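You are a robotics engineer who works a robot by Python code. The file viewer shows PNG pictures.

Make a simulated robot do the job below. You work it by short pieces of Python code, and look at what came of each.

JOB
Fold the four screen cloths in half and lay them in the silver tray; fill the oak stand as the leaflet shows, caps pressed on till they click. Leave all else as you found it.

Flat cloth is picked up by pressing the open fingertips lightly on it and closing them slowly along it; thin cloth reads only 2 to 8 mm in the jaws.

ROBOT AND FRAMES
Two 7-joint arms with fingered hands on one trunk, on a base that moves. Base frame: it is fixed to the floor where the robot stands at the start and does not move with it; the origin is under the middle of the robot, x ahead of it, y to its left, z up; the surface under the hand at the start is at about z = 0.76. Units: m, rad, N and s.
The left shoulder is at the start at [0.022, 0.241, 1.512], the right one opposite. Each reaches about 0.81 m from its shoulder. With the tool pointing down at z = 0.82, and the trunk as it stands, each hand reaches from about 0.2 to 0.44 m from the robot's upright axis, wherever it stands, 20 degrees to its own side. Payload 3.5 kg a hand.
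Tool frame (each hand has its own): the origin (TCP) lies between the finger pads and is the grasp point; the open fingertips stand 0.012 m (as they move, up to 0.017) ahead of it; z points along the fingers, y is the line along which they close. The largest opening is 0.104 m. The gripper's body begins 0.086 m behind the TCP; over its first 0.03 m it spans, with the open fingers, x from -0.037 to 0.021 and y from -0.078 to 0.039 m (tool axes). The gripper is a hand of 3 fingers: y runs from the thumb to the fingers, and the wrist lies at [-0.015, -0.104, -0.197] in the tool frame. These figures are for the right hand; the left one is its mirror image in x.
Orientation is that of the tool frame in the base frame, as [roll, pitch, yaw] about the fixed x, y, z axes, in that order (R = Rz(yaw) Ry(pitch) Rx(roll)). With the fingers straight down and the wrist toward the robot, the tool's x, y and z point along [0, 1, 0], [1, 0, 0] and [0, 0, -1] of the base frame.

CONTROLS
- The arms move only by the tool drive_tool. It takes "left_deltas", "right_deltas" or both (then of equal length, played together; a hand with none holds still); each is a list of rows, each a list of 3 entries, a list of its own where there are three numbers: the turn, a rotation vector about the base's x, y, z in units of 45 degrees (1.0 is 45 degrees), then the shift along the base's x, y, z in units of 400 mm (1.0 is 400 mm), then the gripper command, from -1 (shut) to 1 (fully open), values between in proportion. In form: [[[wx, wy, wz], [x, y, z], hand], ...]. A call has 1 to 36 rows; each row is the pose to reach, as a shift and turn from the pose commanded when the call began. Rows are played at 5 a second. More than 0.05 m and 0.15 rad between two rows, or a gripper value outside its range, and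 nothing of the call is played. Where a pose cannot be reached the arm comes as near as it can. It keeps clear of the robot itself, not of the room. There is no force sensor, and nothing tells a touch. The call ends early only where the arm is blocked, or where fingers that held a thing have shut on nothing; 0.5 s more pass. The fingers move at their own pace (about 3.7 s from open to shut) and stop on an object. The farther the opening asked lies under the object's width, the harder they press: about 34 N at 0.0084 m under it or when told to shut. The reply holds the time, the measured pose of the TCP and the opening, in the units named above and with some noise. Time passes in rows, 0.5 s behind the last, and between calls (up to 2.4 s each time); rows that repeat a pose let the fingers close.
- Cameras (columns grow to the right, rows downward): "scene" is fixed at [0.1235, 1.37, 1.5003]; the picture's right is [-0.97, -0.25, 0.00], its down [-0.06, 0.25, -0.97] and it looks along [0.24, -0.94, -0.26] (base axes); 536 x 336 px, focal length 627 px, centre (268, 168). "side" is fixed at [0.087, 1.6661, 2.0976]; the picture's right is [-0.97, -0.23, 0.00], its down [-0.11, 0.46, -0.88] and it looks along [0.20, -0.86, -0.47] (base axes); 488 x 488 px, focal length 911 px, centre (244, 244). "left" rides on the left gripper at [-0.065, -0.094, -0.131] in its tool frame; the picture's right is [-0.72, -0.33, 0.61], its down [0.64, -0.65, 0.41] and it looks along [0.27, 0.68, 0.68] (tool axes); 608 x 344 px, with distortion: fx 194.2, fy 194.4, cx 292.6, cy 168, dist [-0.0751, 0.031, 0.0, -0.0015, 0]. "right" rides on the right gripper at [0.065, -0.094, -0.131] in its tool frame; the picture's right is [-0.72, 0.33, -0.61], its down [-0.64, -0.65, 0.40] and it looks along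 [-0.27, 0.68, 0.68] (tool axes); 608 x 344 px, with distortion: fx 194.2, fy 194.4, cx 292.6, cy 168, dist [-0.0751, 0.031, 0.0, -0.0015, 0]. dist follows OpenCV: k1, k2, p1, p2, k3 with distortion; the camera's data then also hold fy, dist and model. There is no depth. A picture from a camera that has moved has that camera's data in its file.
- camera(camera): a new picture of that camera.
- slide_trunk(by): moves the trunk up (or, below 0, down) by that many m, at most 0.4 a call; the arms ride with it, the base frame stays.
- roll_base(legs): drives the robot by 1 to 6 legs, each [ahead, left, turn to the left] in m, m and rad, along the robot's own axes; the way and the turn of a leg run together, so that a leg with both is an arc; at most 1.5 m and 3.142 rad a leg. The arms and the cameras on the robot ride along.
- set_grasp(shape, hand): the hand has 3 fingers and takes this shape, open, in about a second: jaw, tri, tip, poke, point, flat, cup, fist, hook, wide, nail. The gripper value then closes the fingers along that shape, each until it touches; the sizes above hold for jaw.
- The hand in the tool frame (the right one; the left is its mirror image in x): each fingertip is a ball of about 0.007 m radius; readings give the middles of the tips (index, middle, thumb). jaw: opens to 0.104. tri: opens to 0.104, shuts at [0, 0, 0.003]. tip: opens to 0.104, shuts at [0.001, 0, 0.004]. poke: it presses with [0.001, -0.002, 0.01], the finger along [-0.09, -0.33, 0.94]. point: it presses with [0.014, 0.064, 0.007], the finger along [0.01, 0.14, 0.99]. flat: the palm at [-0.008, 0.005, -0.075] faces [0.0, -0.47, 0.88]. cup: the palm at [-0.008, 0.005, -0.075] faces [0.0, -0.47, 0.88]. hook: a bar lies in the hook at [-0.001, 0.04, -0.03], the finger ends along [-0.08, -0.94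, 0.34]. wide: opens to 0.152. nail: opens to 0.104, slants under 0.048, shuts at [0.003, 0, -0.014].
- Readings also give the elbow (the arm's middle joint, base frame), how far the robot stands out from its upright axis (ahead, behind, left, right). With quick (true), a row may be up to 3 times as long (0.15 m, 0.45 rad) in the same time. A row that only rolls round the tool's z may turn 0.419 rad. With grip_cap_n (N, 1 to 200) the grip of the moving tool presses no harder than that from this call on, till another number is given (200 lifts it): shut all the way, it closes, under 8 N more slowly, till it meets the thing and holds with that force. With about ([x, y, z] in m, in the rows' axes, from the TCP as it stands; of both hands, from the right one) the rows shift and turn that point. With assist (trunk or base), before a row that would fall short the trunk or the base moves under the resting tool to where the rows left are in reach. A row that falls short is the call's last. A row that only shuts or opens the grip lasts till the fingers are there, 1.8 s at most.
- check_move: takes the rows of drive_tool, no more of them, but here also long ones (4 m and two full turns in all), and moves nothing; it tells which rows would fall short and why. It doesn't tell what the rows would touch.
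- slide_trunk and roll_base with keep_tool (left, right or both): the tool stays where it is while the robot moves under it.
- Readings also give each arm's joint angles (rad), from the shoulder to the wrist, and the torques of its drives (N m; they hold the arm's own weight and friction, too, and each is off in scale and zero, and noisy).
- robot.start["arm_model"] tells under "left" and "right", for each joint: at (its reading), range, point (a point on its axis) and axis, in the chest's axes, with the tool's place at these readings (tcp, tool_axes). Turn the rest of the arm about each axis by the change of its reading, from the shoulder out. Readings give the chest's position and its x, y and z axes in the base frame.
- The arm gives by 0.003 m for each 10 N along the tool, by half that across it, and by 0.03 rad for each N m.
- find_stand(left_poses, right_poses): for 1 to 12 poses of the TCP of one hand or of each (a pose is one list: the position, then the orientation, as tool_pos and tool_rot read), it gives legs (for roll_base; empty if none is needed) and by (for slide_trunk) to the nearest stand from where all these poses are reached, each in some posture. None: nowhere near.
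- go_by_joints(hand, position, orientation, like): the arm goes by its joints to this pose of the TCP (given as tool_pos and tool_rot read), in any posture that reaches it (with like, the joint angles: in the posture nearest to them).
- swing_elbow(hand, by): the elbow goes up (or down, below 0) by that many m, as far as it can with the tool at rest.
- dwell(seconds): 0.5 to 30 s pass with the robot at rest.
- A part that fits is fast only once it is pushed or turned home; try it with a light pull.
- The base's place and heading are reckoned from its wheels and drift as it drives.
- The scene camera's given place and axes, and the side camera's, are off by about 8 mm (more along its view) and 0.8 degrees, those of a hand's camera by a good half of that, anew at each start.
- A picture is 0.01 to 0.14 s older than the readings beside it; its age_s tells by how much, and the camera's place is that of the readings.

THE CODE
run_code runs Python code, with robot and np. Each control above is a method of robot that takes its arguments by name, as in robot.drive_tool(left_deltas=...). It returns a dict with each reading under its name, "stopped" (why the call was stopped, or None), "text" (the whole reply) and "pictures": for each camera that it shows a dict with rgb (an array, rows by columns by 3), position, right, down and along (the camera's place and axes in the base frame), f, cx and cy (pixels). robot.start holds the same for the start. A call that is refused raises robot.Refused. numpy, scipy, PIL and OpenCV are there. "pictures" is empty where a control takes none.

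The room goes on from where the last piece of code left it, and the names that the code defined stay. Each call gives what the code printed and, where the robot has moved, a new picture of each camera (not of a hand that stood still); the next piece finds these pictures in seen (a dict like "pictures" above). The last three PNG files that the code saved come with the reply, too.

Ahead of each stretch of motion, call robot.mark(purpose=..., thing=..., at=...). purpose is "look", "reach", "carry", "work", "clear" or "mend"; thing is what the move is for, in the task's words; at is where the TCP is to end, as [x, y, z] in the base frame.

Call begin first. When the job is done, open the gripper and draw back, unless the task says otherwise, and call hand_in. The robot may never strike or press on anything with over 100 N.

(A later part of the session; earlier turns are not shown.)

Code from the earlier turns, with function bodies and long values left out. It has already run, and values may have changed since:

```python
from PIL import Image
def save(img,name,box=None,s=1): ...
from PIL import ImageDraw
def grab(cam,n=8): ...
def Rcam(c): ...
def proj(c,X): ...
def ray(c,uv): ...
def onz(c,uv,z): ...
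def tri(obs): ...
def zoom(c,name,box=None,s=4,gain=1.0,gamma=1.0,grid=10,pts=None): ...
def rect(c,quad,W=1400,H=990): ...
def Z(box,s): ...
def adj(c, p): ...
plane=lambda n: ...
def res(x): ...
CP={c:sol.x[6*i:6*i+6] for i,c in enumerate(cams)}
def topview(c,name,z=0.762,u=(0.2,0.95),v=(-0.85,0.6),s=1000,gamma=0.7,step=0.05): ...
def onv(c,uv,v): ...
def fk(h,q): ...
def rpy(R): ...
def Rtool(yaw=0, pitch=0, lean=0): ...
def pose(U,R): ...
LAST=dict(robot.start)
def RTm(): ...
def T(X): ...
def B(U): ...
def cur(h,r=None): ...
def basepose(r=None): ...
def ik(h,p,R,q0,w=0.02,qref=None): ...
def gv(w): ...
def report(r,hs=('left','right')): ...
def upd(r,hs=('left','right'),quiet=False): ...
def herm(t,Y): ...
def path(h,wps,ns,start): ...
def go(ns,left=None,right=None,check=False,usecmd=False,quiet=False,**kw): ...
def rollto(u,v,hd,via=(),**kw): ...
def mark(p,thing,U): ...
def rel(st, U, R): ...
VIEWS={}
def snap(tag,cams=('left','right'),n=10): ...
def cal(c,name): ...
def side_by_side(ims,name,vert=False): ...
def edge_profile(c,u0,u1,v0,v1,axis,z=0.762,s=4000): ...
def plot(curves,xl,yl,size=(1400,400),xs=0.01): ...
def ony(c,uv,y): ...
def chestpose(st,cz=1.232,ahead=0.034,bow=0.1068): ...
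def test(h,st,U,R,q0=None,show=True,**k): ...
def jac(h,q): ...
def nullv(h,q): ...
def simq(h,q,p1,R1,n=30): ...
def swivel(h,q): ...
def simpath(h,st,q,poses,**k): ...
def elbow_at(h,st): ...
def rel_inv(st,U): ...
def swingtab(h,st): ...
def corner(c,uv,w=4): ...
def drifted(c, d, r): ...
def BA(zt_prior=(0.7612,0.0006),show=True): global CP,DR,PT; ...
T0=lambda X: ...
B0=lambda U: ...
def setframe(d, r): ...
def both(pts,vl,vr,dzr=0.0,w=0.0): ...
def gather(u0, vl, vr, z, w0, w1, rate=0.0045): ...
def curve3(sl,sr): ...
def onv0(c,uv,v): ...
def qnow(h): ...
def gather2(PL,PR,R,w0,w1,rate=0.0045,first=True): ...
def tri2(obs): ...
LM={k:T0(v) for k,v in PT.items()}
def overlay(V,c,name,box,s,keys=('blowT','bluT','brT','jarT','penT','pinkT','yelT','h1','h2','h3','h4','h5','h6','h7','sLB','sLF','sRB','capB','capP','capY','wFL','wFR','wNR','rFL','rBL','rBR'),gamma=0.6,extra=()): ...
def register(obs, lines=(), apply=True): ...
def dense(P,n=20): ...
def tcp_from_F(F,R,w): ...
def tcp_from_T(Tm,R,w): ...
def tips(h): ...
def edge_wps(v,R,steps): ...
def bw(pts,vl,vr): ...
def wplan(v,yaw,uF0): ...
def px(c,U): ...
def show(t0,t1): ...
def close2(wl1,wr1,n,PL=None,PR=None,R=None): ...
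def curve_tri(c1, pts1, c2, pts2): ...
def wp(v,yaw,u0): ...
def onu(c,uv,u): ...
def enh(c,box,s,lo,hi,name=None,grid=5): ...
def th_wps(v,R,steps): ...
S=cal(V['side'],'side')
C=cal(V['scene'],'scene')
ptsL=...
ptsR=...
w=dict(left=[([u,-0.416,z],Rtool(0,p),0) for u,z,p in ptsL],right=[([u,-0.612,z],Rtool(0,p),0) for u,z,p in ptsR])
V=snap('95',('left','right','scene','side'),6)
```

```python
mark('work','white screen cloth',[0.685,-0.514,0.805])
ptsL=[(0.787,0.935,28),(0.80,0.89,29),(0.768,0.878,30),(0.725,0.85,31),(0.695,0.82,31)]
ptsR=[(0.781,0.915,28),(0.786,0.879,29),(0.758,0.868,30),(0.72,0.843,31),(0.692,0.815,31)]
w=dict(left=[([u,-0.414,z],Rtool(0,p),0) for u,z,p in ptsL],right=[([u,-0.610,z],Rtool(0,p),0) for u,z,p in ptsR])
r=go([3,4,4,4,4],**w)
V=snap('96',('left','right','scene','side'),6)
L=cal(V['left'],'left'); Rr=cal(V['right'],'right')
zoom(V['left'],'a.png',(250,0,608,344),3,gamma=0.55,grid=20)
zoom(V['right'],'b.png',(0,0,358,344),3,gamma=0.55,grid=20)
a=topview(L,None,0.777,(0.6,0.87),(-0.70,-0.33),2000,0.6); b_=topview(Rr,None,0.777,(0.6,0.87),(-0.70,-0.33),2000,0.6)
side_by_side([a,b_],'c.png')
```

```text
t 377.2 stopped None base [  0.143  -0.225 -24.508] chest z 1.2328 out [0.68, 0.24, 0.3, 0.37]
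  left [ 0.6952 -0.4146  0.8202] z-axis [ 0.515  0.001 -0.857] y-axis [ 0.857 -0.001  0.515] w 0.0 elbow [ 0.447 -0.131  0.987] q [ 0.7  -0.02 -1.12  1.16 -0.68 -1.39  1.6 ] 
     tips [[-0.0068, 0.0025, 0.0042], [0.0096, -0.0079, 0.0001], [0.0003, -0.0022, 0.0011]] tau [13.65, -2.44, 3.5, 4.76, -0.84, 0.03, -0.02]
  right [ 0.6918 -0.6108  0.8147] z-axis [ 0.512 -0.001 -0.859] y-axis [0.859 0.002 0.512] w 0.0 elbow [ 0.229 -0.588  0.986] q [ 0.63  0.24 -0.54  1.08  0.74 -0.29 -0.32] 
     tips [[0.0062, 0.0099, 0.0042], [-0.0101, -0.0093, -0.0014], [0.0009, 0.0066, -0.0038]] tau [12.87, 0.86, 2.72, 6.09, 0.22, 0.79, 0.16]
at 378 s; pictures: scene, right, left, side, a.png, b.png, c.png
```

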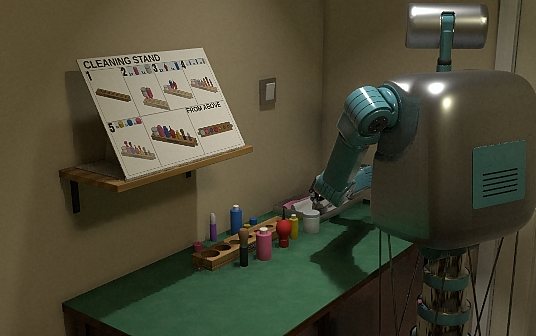

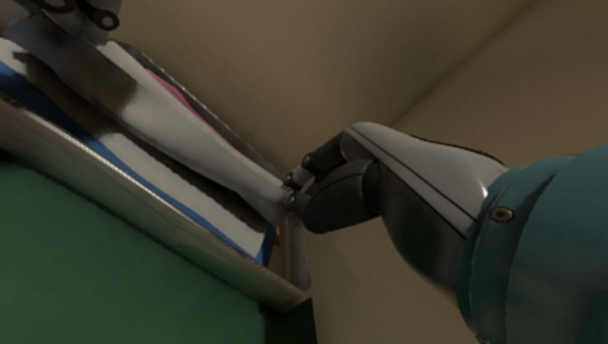

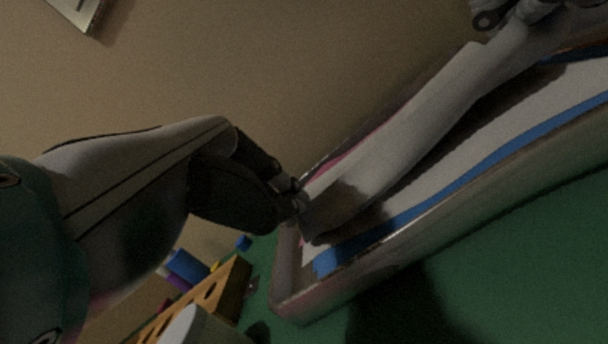

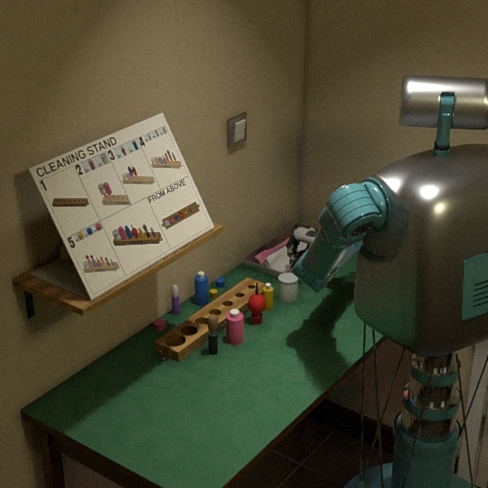

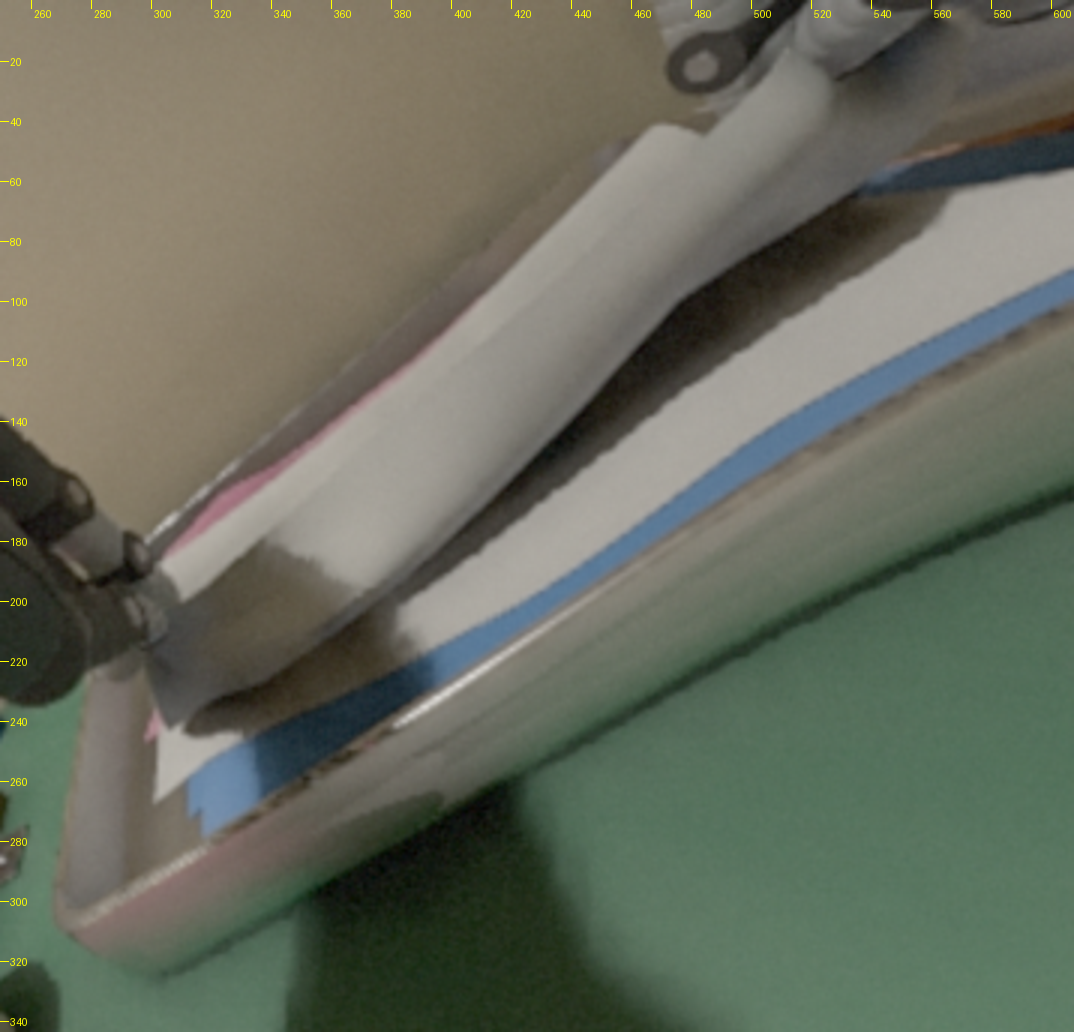

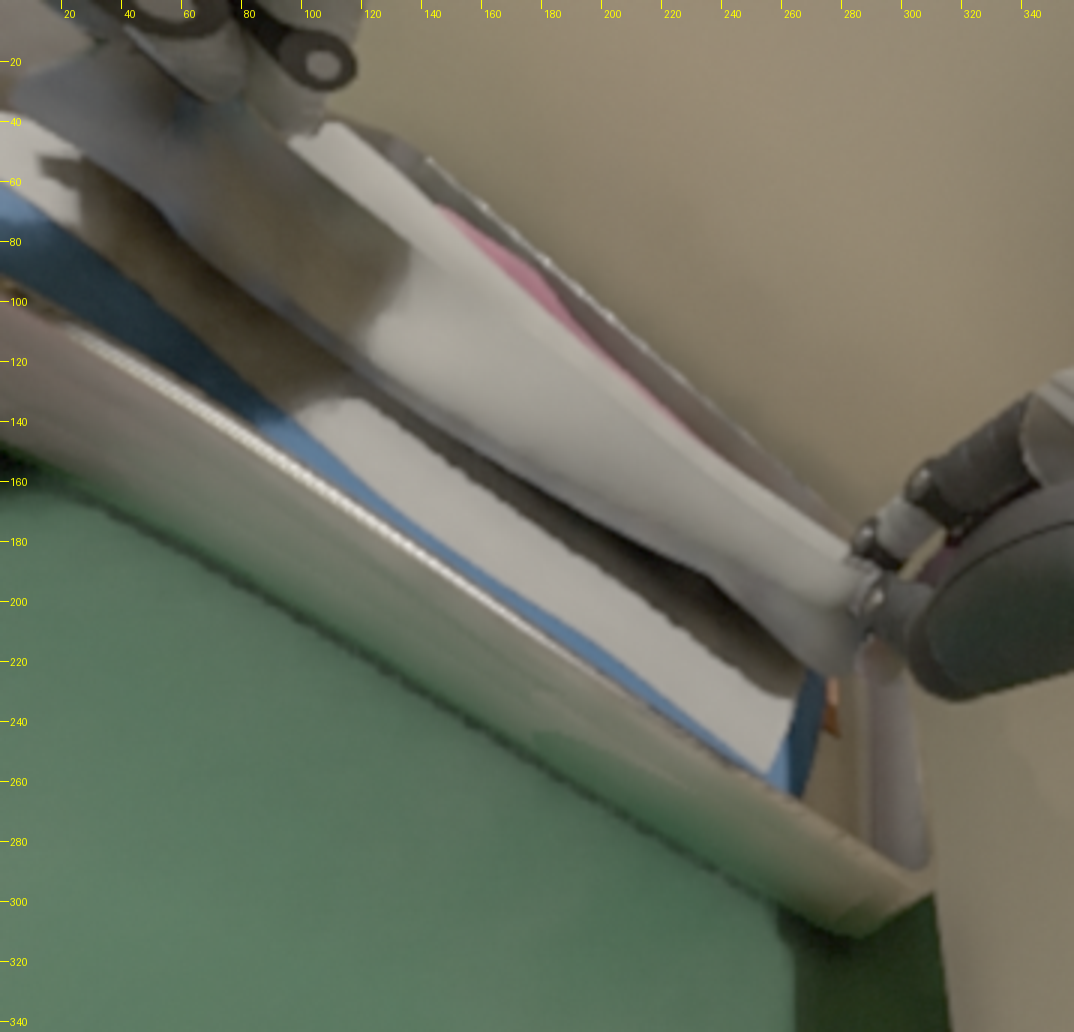

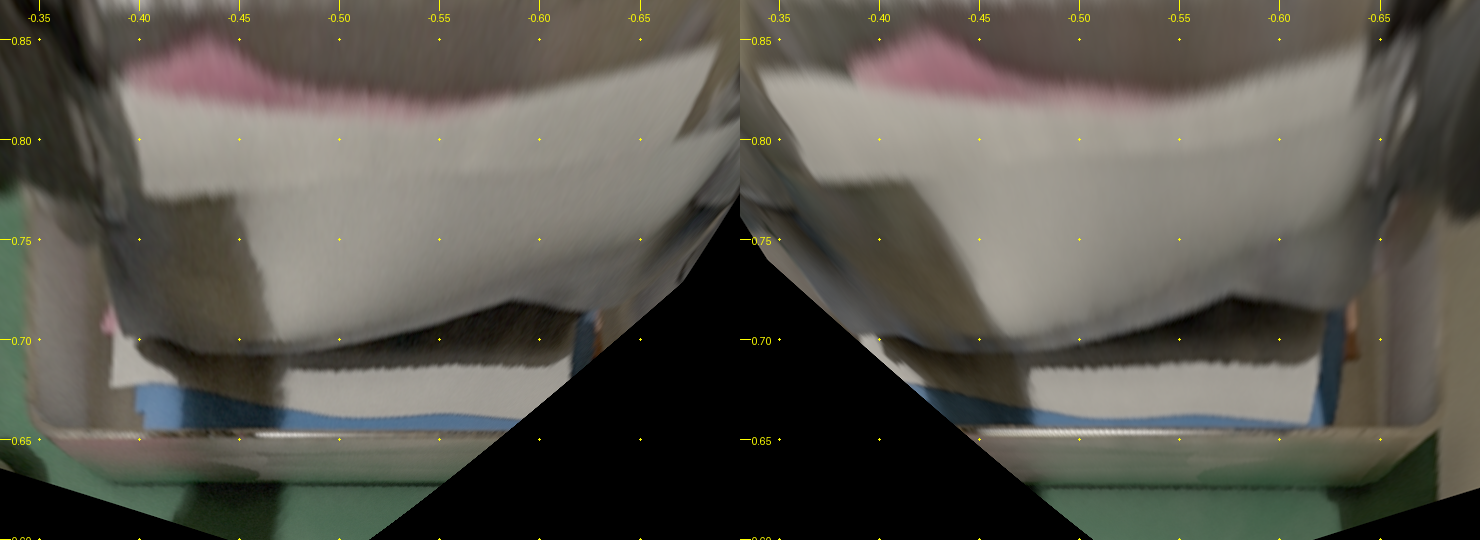

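```python
w=dict(left=[([0.677,-0.410,0.804],Rtool(0,30),0)],right=[([0.675,-0.607,0.802],Rtool(0,30),0)])
r=go([4],**w)
mark('clear','white screen cloth',[0.655,-0.51,0.875])
w=bw([(0.675,0.806,29,0.02),(0.667,0.815,28,0.032),(0.659,0.842,26,0.04),(0.655,0.875,24,0.05)],-0.410,-0.607)
r=go([5,3,3,3],**w)
V=snap('97',('left','right','scene','side'),8)
L=cal(V['left'],'left'); Rr=cal(V['right'],'right')
a=topview(L,None,0.782,(0.6,0.87),(-0.70,-0.33),2000,0.6); b_=topview(Rr,None,0.782,(0.6,0.87),(-0.70,-0.33),2000,0.6)
side_by_side([a,b_],'a.png')
zoom(V['left'],'b.png',(280,50,608,310),3.5,gamma=0.55,grid=20)
zoom(V['right'],'c.png',(0,50,328,310),3.5,gamma=0.55,grid=20)
```

```text
t 379.5 stopped None base [  0.143  -0.225 -24.508] chest z 1.2328 out [0.67, 0.24, 0.3, 0.37]
  left [ 0.6766 -0.4089  0.8036] z-axis [ 0.498 -0.003 -0.867] y-axis [0.867 0.    0.498] w 0.0 elbow [ 0.437 -0.124  0.979] q [ 0.65 -0.01 -1.13  1.18 -0.7  -1.4   1.62] 
     tips [[-0.0068, 0.0025, 0.0042], [0.0096, -0.0079, 0.0001], [0.0003, -0.0022, 0.0011]] tau [13.18, -2.52, 3.46, 4.27, -0.97, 0.08, 0.02]
  right [ 0.675  -0.6061  0.8027] z-axis [ 0.502  0.002 -0.865] y-axis [0.865 0.    0.502] w 0.0 elbow [ 0.214 -0.585  0.977] q [ 0.57  0.25 -0.52  1.14  0.71 -0.3  -0.3 ] 
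     tips [[0.0062, 0.0099, 0.0042], [-0.0101, -0.0093, -0.0014], [0.0009, 0.0066, -0.0038]] tau [12.85, 1.15, 2.7, 5.45, 0.18, 0.94, 0.06]
t 382.8 stopped None base [  0.143  -0.225 -24.508] chest z 1.2333 out [0.68, 0.24, 0.3, 0.38]
  left [ 0.6548 -0.4105  0.8752] z-axis [ 0.413  0.003 -0.911] y-axis [0.911 0.001 0.413] w 0.048 elbow [ 0.447 -0.119  0.984] q [ 0.67  0.02 -1.06  1.5  -0.57 -1.61  1.38] 
     tips [[-0.0061, 0.032, 0.0044], [0.0114, 0.032, 0.0039], [0.0002, -0.0332, 0.0033]] tau [13.33, -2.28, 3.59, 4.58, -0.98, 0.19, 0.05]
  right [ 0.6549 -0.6076  0.8745] z-axis [ 0.41  -0.001 -0.912] y-axis [ 0.912 -0.002  0.41 ] w 0.0487 elbow [ 0.203 -0.589  0.975] q [ 0.53  0.26 -0.38  1.49  0.49 -0.73 -0.11] 
     tips [[0.0061, 0.0318, 0.0046], [-0.0111, 0.032, 0.0035], [0.0003, -0.0329, 0.0026]] tau [12.52, 1.18, 2.95, 5.61, 0.19, 0.82, 0.05]
at 383 s; pictures: scene, right, left, side, a.png, b.png, c.png
```

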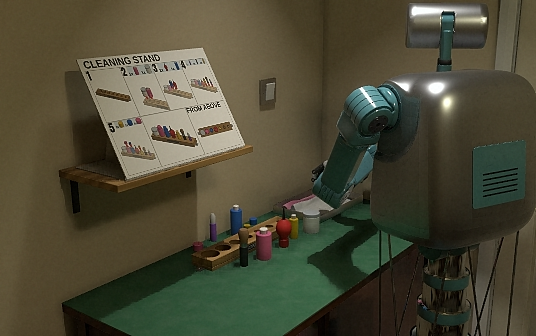

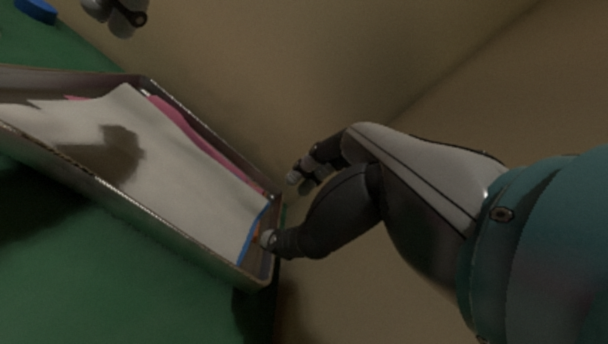

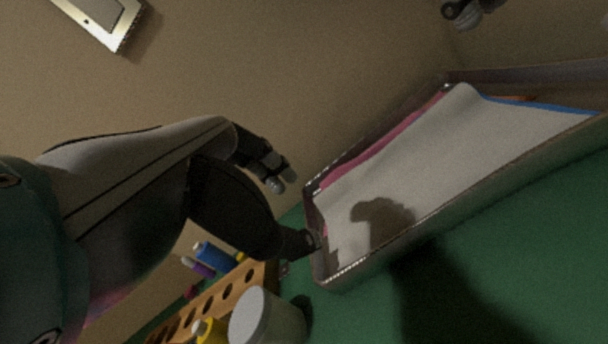

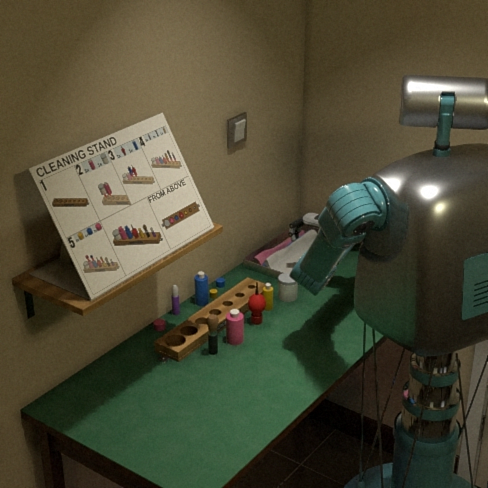

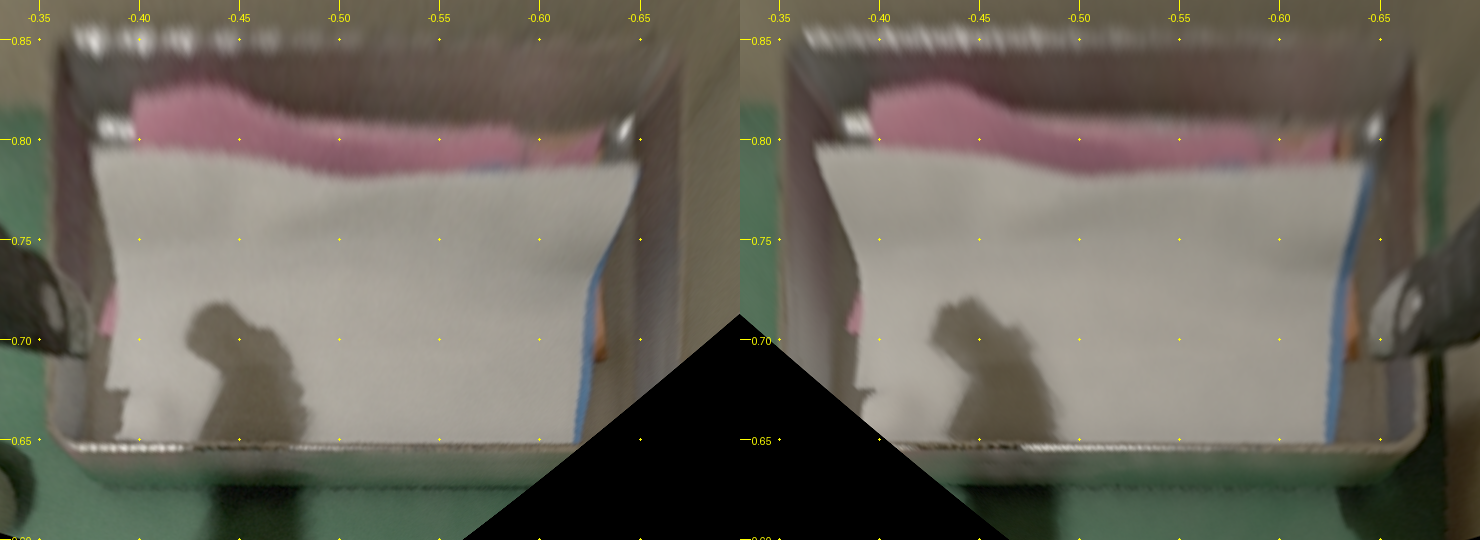

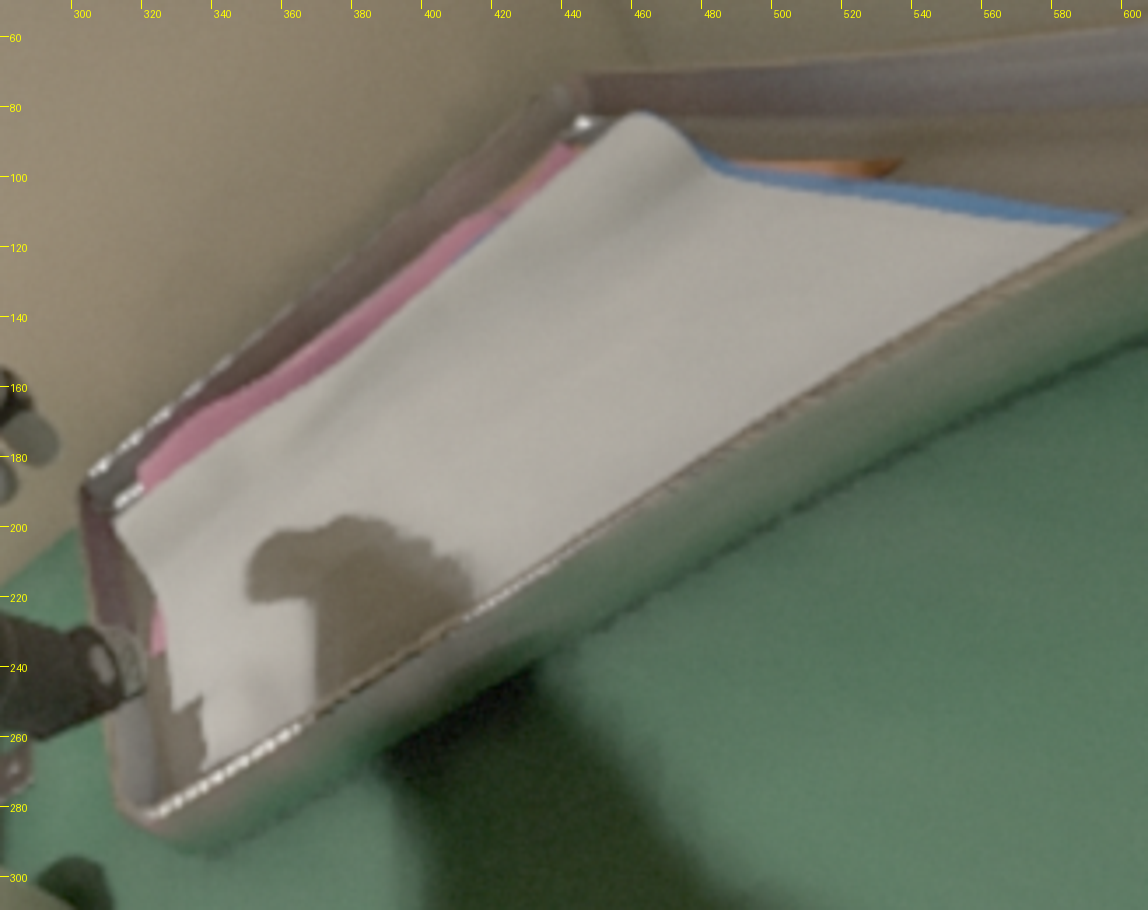

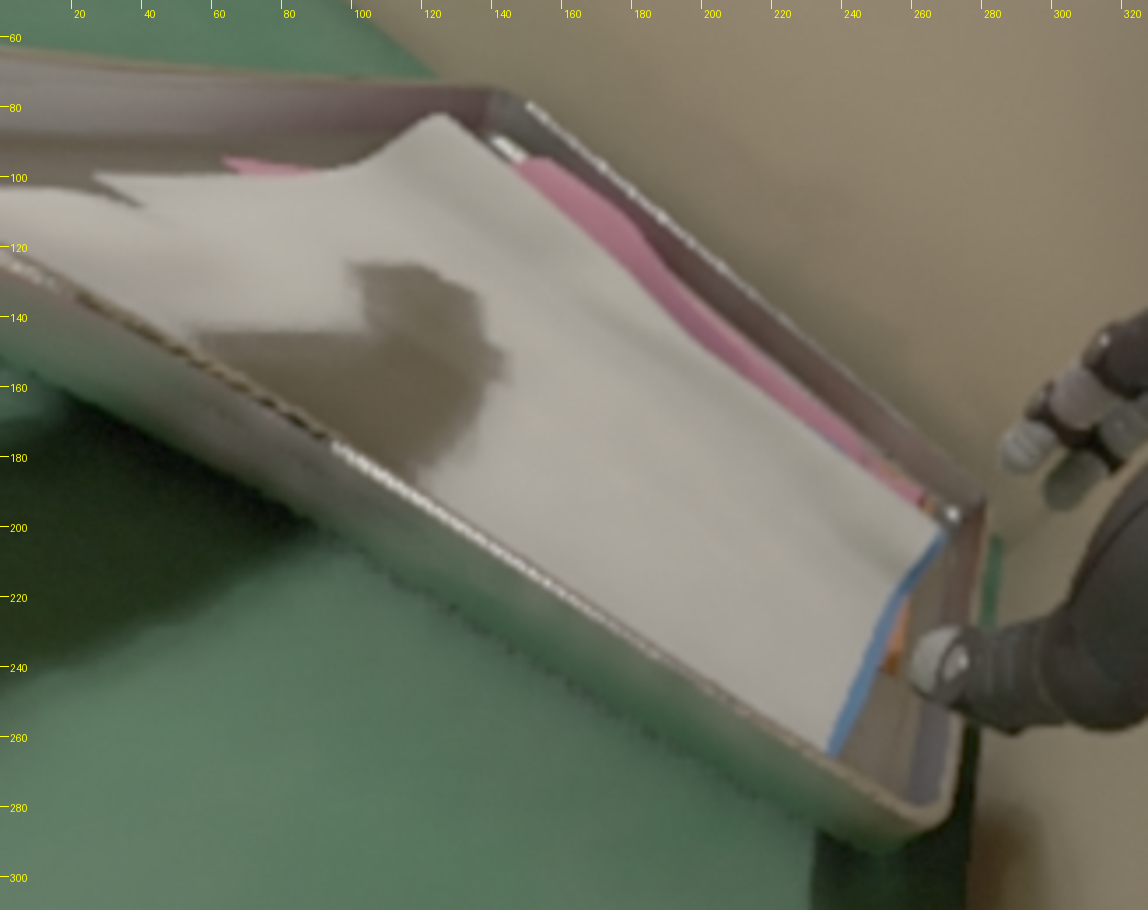

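```python
Vs=snap('98',('side','scene'),30)
zoom(Vs['side'],'a.png',(25,105,225,305),6,gamma=0.8,grid=0)
zoom(Vs['side'],'b.png',(140,260,310,370),8,gamma=0.7)
zoom(Vs['scene'],'c.png',(185,195,325,280),10,gamma=0.7)
```

```text
at 383 s; pictures: a.png, b.png, c.png
```

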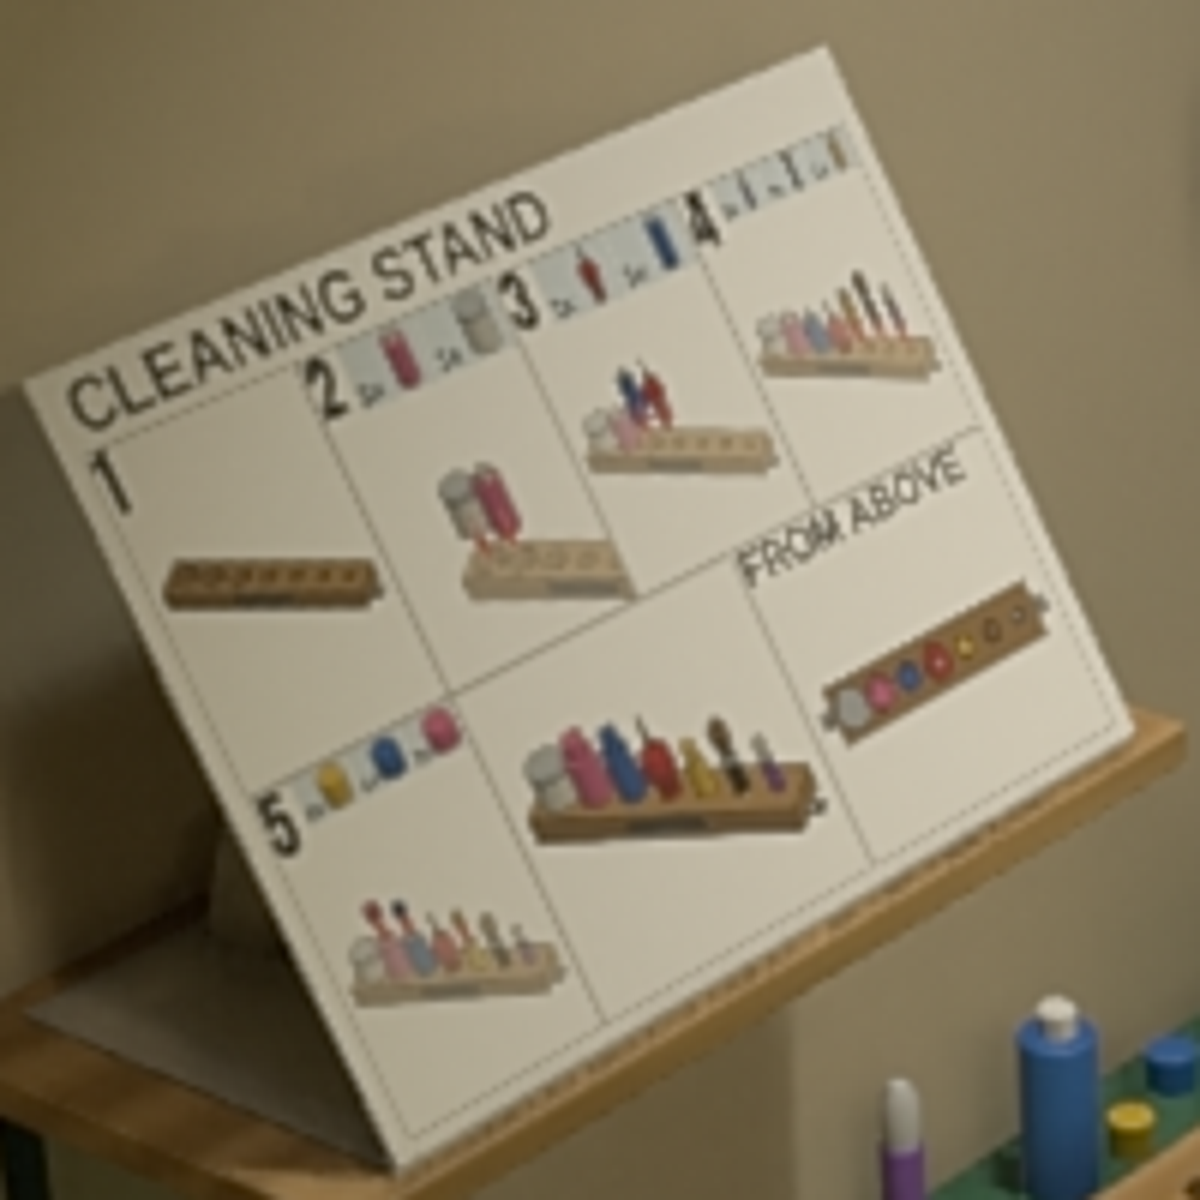

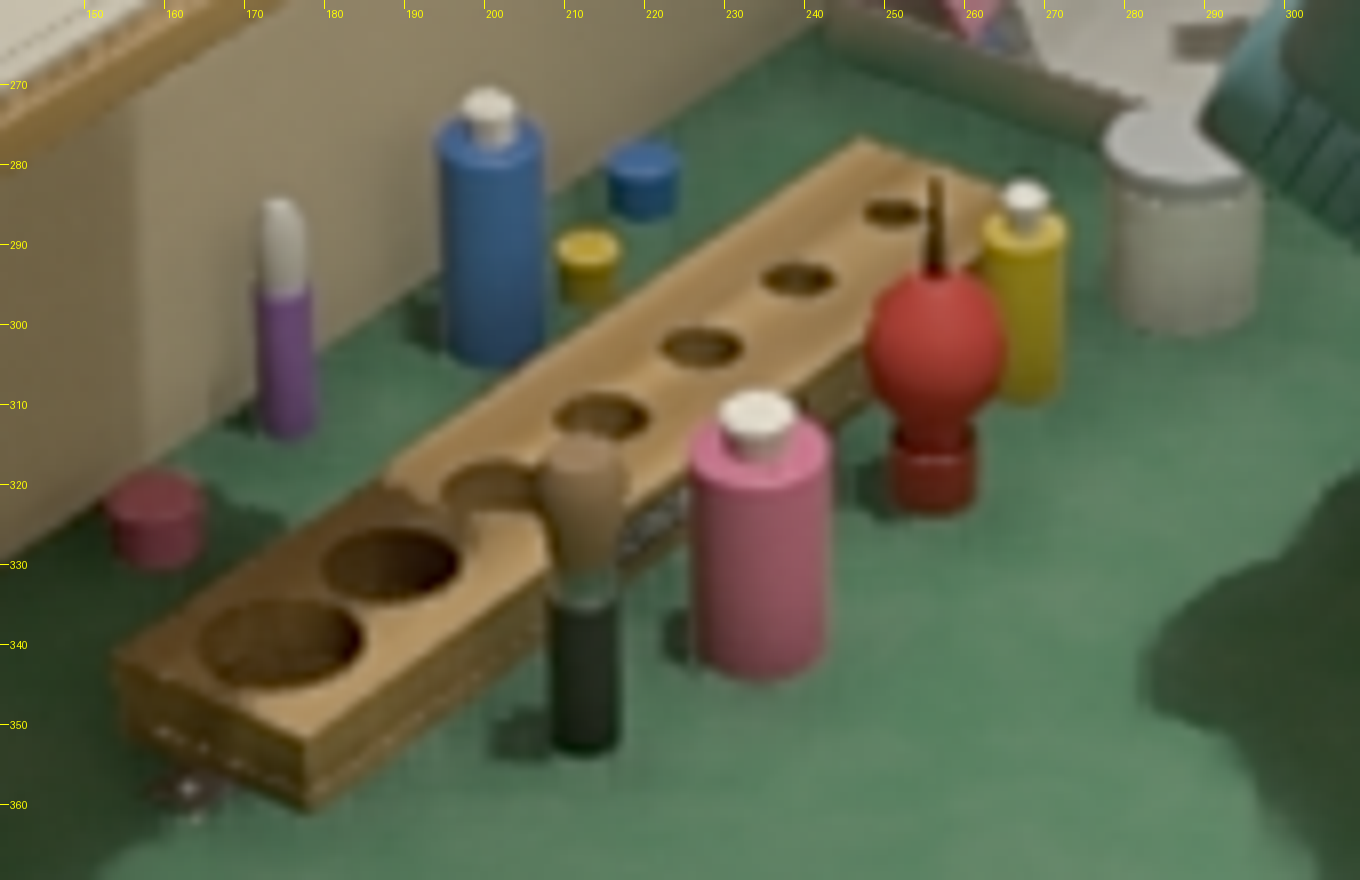

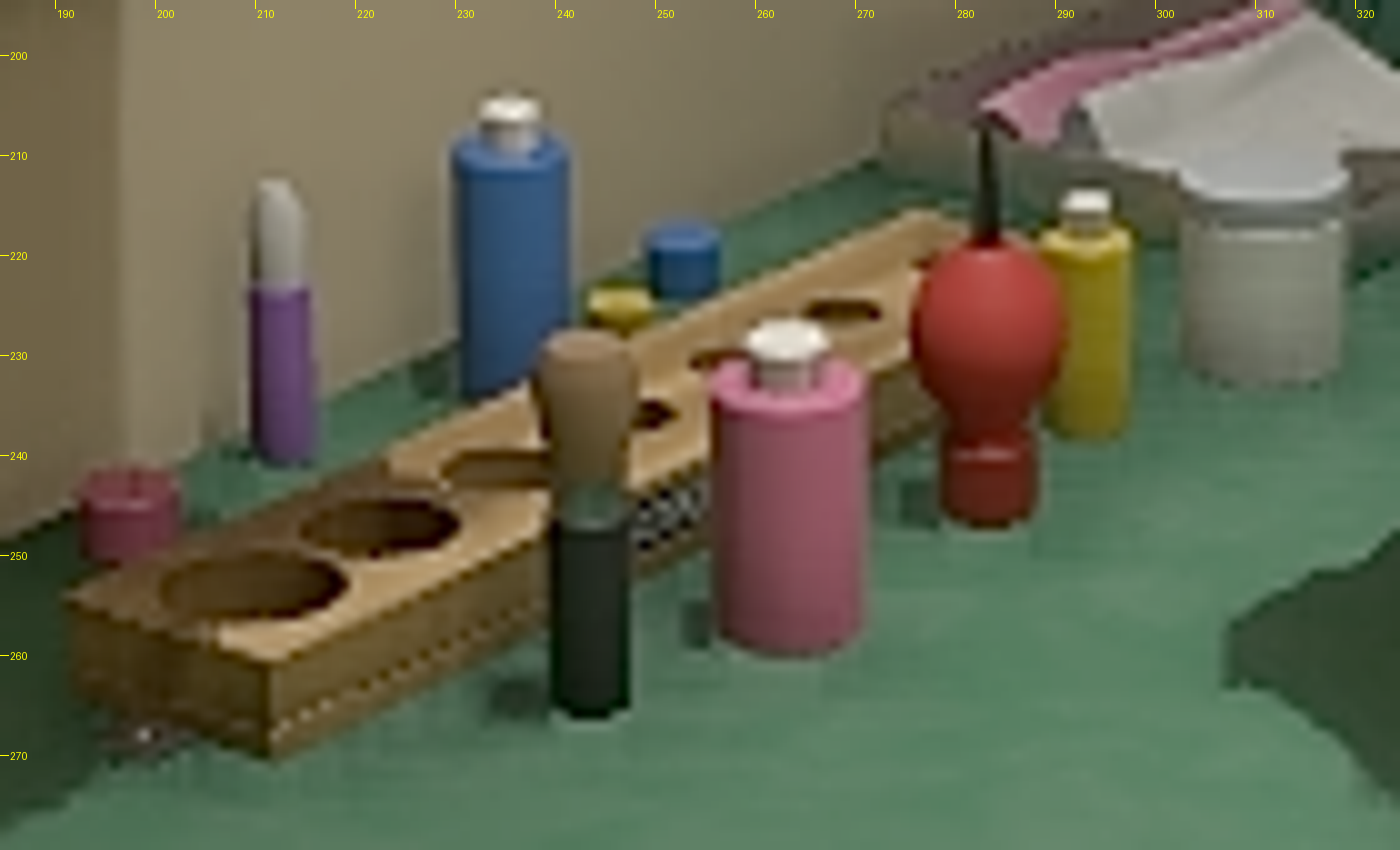

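```python
from scipy.ndimage import map_coordinates, gaussian_filter1d
print(CP)
S=cal(Vs['side'],'side'); C=cal(Vs['scene'],'scene')
print(T0(S['position']),T0(C['position']))
def samp(c,uv):
    uv=np.asarray(uv); return np.stack([map_coordinates(c['f32'][:,:,k],[uv[...,1],uv[...,0]],order=3,mode='nearest') for k in range(3)],-1)
def width(c,U,r,fixed=True,m=0.007):
    Bf=B0 if fixed else B; p=(T0 if fixed else T)(c['position']); d=np.array(U)-p; n=np.array([-d[1],d[0],0]); n/=np.linalg.norm(n)
    s=np.arange(-r-m,r+m,0.0001); X=np.array(U)+s[:,None]*n; I=samp(c,proj(c,Bf(X)))
    g=np.linalg.norm(np.gradient(I,axis=0),axis=1)
    a=np.where(np.abs(s+r)<m*0.6)[0]; b=np.where(np.abs(s-r)<m*0.6)[0]
    sa=s[a[np.argmax(g[a])]]; sb=s[b[np.argmax(g[b])]]
    return round((sb-sa)*1000,1),round((sa+sb)*500,1)
for k,r,zs in (('jarT',0.024,(0.775,0.785,0.80,0.82)),('pinkT',0.019,(0.775,0.79,0.81,0.825)),('bluT',0.016,(0.79,0.81,0.83)),('yelT',0.013,(0.78,0.80,0.82)),('brT',0.01,(0.77,0.785,0.80,0.82,0.835,0.85,0.86)),('penT',0.0075,(0.775,0.79,0.81,0.835)),('blowT',0.013,(0.768,0.775,0.785,0.792)),('blowT',0.02,(0.81,0.818,0.825,0.832)),('capP',0.013,(0.77,)),('capY',0.01,(0.774,)),('capB',0.011,(0.772,))):
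    print(k,[(z,width(S,[*LM[k][:2],z],r),width(C,[*LM[k][:2],z],r)) for z in zs])
for k,r in (('h1',0.025),('h2',0.0205),('h3',0.0175),('h4',0.0145),('h5',0.013),('h6',0.0115),('h7',0.009)):
    print(k,width(S,LM[k],r,m=0.005),width(C,LM[k],r,m=0.005))
```

```text
{'scene': array([ 0.00851391, -0.0036801 , -0.00573543, -0.00026487,  0.00339717,
       -0.0138067 ]), 'side': array([-0.00260845, -0.00125297,  0.00024329, -0.00251555, -0.00317541,
       -0.00156127]), 'left': array([0.00303597, 0.00167144, 0.00073383, 0.00355157, 0.0014533 ,
       0.00355783]), 'right': array([-0.00264153, -0.00640384, -0.00042493,  0.00333093,  0.00106324,
       -0.00323611])}
[-0.56958641  1.56864464  2.1011366 ] [-0.43072932  1.32045735  1.50054034]
jarT [(0.775, (np.float64(46.7), np.float64(-2.6)), (np.float64(52.5), np.float64(0.1))), (0.785, (np.float64(48.4), np.float64(-2.9)), (np.float64(51.2), np.float64(-0.2))), (0.8, (np.float64(48.3), np.float64(-3.4)), (np.float64(54.7), np.float64(-0.6))), (0.82, (np.float64(46.4), np.float64(3.4)), (np.float64(45.7), np.float64(0.8)))]
pinkT [(0.775, (np.float64(36.7), np.float64(-3.3)), (np.float64(44.3), np.float64(0.5))), (0.79, (np.float64(45.7), np.float64(-0.3)), (np.float64(38.0), np.float64(-4.1))), (0.81, (np.float64(45.2), np.float64(-0.5)), (np.float64(45.2), np.float64(-0.5))), (0.825, (np.float64(39.4), np.float64(-3.4)), (np.float64(45.5), np.float64(-0.4)))]
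bluT [(0.79, (np.float64(39.0), np.float64(-0.6)), (np.float64(35.7), np.float64(-0.1))), (0.81, (np.float64(38.2), np.float64(-1.0)), (np.float64(37.8), np.float64(0.5))), (0.83, (np.float64(36.2), np.float64(-0.1)), (np.float64(37.8), np.float64(0.2)))]
yelT [(0.78, (np.float64(23.1), np.float64(-2.7)), (np.float64(22.6), np.float64(-2.4))), (0.8, (np.float64(26.2), np.float64(-0.8)), (np.float64(23.0), np.float64(-2.3))), (0.82, (np.float64(24.7), np.float64(-1.2)), (np.float64(29.3), np.float64(1.1)))]
brT [(0.77, (np.float64(24.2), np.float64(0.8)), (np.float64(23.1), np.float64(1.0))), (0.785, (np.float64(24.1), np.float64(0.9)), (np.float64(23.2), np.float64(0.9))), (0.8, (np.float64(24.0), np.float64(1.0)), (np.float64(23.5), np.float64(0.7))), (0.82, (np.float64(24.2), np.float64(2.1)), (np.float64(20.0), np.float64(1.8))), (0.835, (np.float64(25.2), np.float64(0.4)), (np.float64(24.6), np.float64(1.0))), (0.85, (np.float64(26.7), np.float64(-0.8)), (np.float64(26.5), np.float64(-0.9))), (0.86, (np.float64(27.1), np.float64(0.6)), (np.float64(27.7), np.float64(-0.3)))]
penT [(0.775, (np.float64(21.9), np.float64(-0.2)), (np.float64(21.4), np.float64(0.1))), (0.79, (np.float64(21.9), np.float64(-0.7)), (np.float64(21.6), np.float64(-0.3))), (0.81, (np.float64(19.9), np.float64(0.3)), (np.float64(19.1), np.float64(0.4))), (0.835, (np.float64(13.4), np.float64(-1.2)), (np.float64(12.9), np.float64(-1.0)))]
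blowT [(0.768, (np.float64(28.8), np.float64(-0.9)), (np.float64(30.6), np.float64(-1.6))), (0.775, (np.float64(30.1), np.float64(-0.7)), (np.float64(31.1), np.float64(-1.4))), (0.785, (np.float64(29.4), np.float64(-0.4)), (np.float64(30.0), np.float64(-1.4))), (0.792, (np.float64(27.8), np.float64(-0.3)), (np.float64(30.2), np.float64(1.5)))]
blowT [(0.81, (np.float64(46.5), np.float64(-0.9)), (np.float64(47.1), np.float64(-0.1))), (0.818, (np.float64(43.7), np.float64(-2.3)), (np.float64(47.2), np.float64(-0.5))), (0.825, (np.float64(46.1), np.float64(-0.2)), (np.float64(45.2), np.float64(0.3))), (0.832, (np.float64(42.8), np.float64(-1.1)), (np.float64(42.9), np.float64(-0.8)))]
capP [(0.77, (np.float64(28.2), np.float64(-1.6)), (np.float64(34.3), np.float64(0.0)))]
capY [(0.774, (np.float64(16.6), np.float64(-0.9)), (np.float64(17.0), np.float64(-2.5)))]
capB [(0.772, (np.float64(25.4), np.float64(-0.0)), (np.float64(24.1), np.float64(-0.7)))]
h1 (np.float64(55.0), np.float64(0.5)) (np.float64(54.3), np.float64(-0.6))
h2 (np.float64(46.3), np.float64(-0.3)) (np.float64(46.8), np.float64(-0.0))
h3 (np.float64(34.6), np.float64(2.8)) (np.float64(35.8), np.float64(2.3))
h4 (np.float64(32.3), np.float64(0.6)) (np.float64(32.5), np.float64(-0.5))
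h5 (np.float64(28.0), np.float64(0.1)) (np.float64(28.1), np.float64(0.5))
h6 (np.float64(25.2), np.float64(0.5)) (np.float64(24.6), np.float64(0.7))
h7 (np.float64(18.9), np.float64(0.1)) (np.float64(22.0), np.float64(0.4))
at 383 s; pictures: none, as the robot has not moved
```

```python
def seg(a,b,ra,rb,n):
    return [(*(np.array(a)+(np.array(b)-np.array(a))*t),ra+(rb-ra)*t) for t in np.linspace(0,1,n)]
def hand_spheres(h,w):
    S_=[];lab=[]
    def add(l,x): S_.extend(x); lab.extend([l]*len(x))
    for x,xm in ((0.006,0.012),(-0.011,-0.014)):
        tip=(x,w/2+0.007,0.004); dip=(x,0.019+0.42*w,-0.013); pip=((x+xm)/2,0.032+0.29*w,-0.035); mcp=(xm,0.031,-0.074)
        add('tip',seg(tip,tip,0.007,0.007,1)); add('finger',seg(tip,dip,0.007,0.009,3)[1:]+seg(dip,pip,0.009,0.0095,3)[1:]+seg(pip,mcp,0.0095,0.012,4)[1:])
    tip=(0,-w/2-0.008,0.003); ip=(0.002,-0.022-0.365*w,-0.008-0.1*w); mp=(0.006,-0.042-0.125*w,-0.04-0.14*w); bs=(0.004,-0.042,-0.095)
    add('tip',seg(tip,tip,0.007,0.007,1)); add('thumb',seg(tip,ip,0.007,0.0095,3)[1:]+seg(ip,mp,0.0095,0.014,4)[1:]+seg(mp,bs,0.014,0.018,4)[1:])
    for x in (0.005,-0.018): add('palm',seg((x,0.02,-0.083),(x,-0.05,-0.115),0.017,0.022,5))
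    add('wrist',seg((-0.01,-0.05,-0.125),(-0.015,-0.104,-0.197),0.035,0.042,4))
    add('cam',seg((0.065,-0.094,-0.131),(0.02,-0.085,-0.15),0.02,0.012,3))
    A=np.array(S_)
    if h=='left': A[:,0]*=-1
    return A,lab
BOX={'shelf':((0.635,0,1.08),(0.865,0.464,1.10)),'leaflet':((0.645,0.02,1.10),(0.865,0.45,1.4)),'brk1':((0.68,0.013,1.068),(0.865,0.037,1.08)),'brk2':((0.85,0.013,0.98),(0.865,0.037,1.08)),
     'brk3':((0.68,0.418,1.068),(0.865,0.442,1.08)),'wall':((0.862,-1,0),(1.5,1,3)),'rwall':((-1,-1.2,0),(1,-0.69,3)),'table':((0.3145,-0.7,0.72),(0.862,0.5,0.76)),
     'stand':((0.675,-0.276,0.76),(0.756,0.134,0.7927)),'tray':((0.644,-0.667,0.76),(0.84,-0.357,0.80)),'switch':((0.85,-0.42,1.13),(0.865,-0.32,1.23))}
SH={'jar':[(0,0.066,0.027)],'pink':[(0,0.077,0.0226),(0.077,0.09,0.0115)],'blue':[(0,0.087,0.019),(0.087,0.098,0.009)],'yel':[(0,0.067,0.0138),(0.067,0.078,0.007)],
    'blow':[(0,0.034,0.0155),(0.034,0.078,0.0235),(0.078,0.087,0.016),(0.087,0.125,0.003)],'brush':[(0,0.065,0.012),(0.065,0.11,0.014)],'pen':[(0,0.062,0.0105),(0.062,0.093,0.0075)],
    'capP':[(0,0.02,0.0155)],'capY':[(0,0.02,0.0105)],'capB':[(0,0.022,0.0125)]}
POS={k:np.array([*LM[l][:2],0.76]) for k,l in (('jar','jarT'),('pink','pinkT'),('blue','bluT'),('yel','yelT'),('blow','blowT'),('brush','brT'),('pen','penT'),('capP','capP'),('capY','capY'),('capB','capB'))}
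HOLE={'jar':'h1','pink':'h2','blue':'h3','blow':'h4','yel':'h5','brush':'h6','pen':'h7'}
def dists(P,r,pos,skip=()):
    out={}
    for k,(lo,hi) in BOX.items():
        if k in skip: continue
        out[k]=np.linalg.norm(np.maximum(np.maximum(np.array(lo)-P,P-np.array(hi)),0),axis=1)-r
    for k,p in pos.items():
        if k in skip: continue
        d=[]
        for z0,z1,rr in SH[k]:
            dr=np.maximum(np.hypot(P[:,0]-p[0],P[:,1]-p[1])-rr,0); dz=np.maximum(np.maximum(p[2]+z0-P[:,2],P[:,2]-p[2]-z1),0); d.append(np.hypot(dr,dz)-r)
        out[k]=np.min(d,0)
    return out
def clear(h,U,R,w,pos=None,skip=(),pts=None,held=None,n=3):
    pos=POS if pos is None else pos
    A,lab=hand_spheres(h,w); P=A[:,:3]@R.T+U; r=A[:,3]; lab=list(lab)
    if pts is not None:
        E=np.array(seg(pts[5],pts[3],0.04,0.06,7)+seg(pts[3],pts[1],0.062,0.07,5)); P=np.vstack([P,E[:,:3]]); r=np.r_[r,E[:,3]]; lab+=['fore']*7+['upper']*5
    res=[(float(d.min()),k,lab[int(d.argmin())]) for k,d in dists(P,r,pos,skip).items()]
    if held is not None:
        k,p=held; Q=np.array([[p[0]+rr*np.cos(a),p[1]+rr*np.sin(a),p[2]+z] for z0,z1,rr in SH[k] for z in np.linspace(z0,z1,4) for a in np.arange(0,6.28,0.4)])
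        res+=[(float(d.min()),kk,'held') for kk,d in dists(Q,0,pos,tuple(skip)+(k,)).items()]
    return [(round(a*1000),b_,c) for a,b_,c in sorted(res)[:n]]
# check the hand model on stored pictures
def drawmodel(c,h,rd,name,box,s,fixed=True):
    U,R=cur(h,rd); A,lab=hand_spheres(h,rd[h+'_gripper_width']); P=A[:,:3]@R.T+U
    zoom(c,name,box,s,gamma=0.6); im=Image.open(name).copy(); d=ImageDraw.Draw(im); X=(B0 if fixed else B)(P); uv=proj(c,X); dep=np.linalg.norm(X-c['position'],axis=1)
    for (a,b_),rr in zip(uv,A[:,3]*c['f']/dep):
        x,y=(a+0.5-box[0])*s,(b_+0.5-box[1])*s; d.ellipse([x-rr*s,y-rr*s,x+rr*s,y+rr*s],outline=(255,255,0))
    im.save(name)
V70=VIEWS['70']; drawmodel(cal(V70['side'],'side'),'right',V70['side']['read'],'a.png',(410,190,488,270),12)
drawmodel(cal(VIEWS['89']['side'],'side'),'left',VIEWS['89']['side']['read'],'b.png',(245,165,355,245),10)
drawmodel(cal(VIEWS['74']['left'],'left'),'right',VIEWS['74']['left']['read'],'c.png',(380,0,608,120),5,fixed=False)
```

```text
at 383 s; pictures: a.png, b.png, c.png
```

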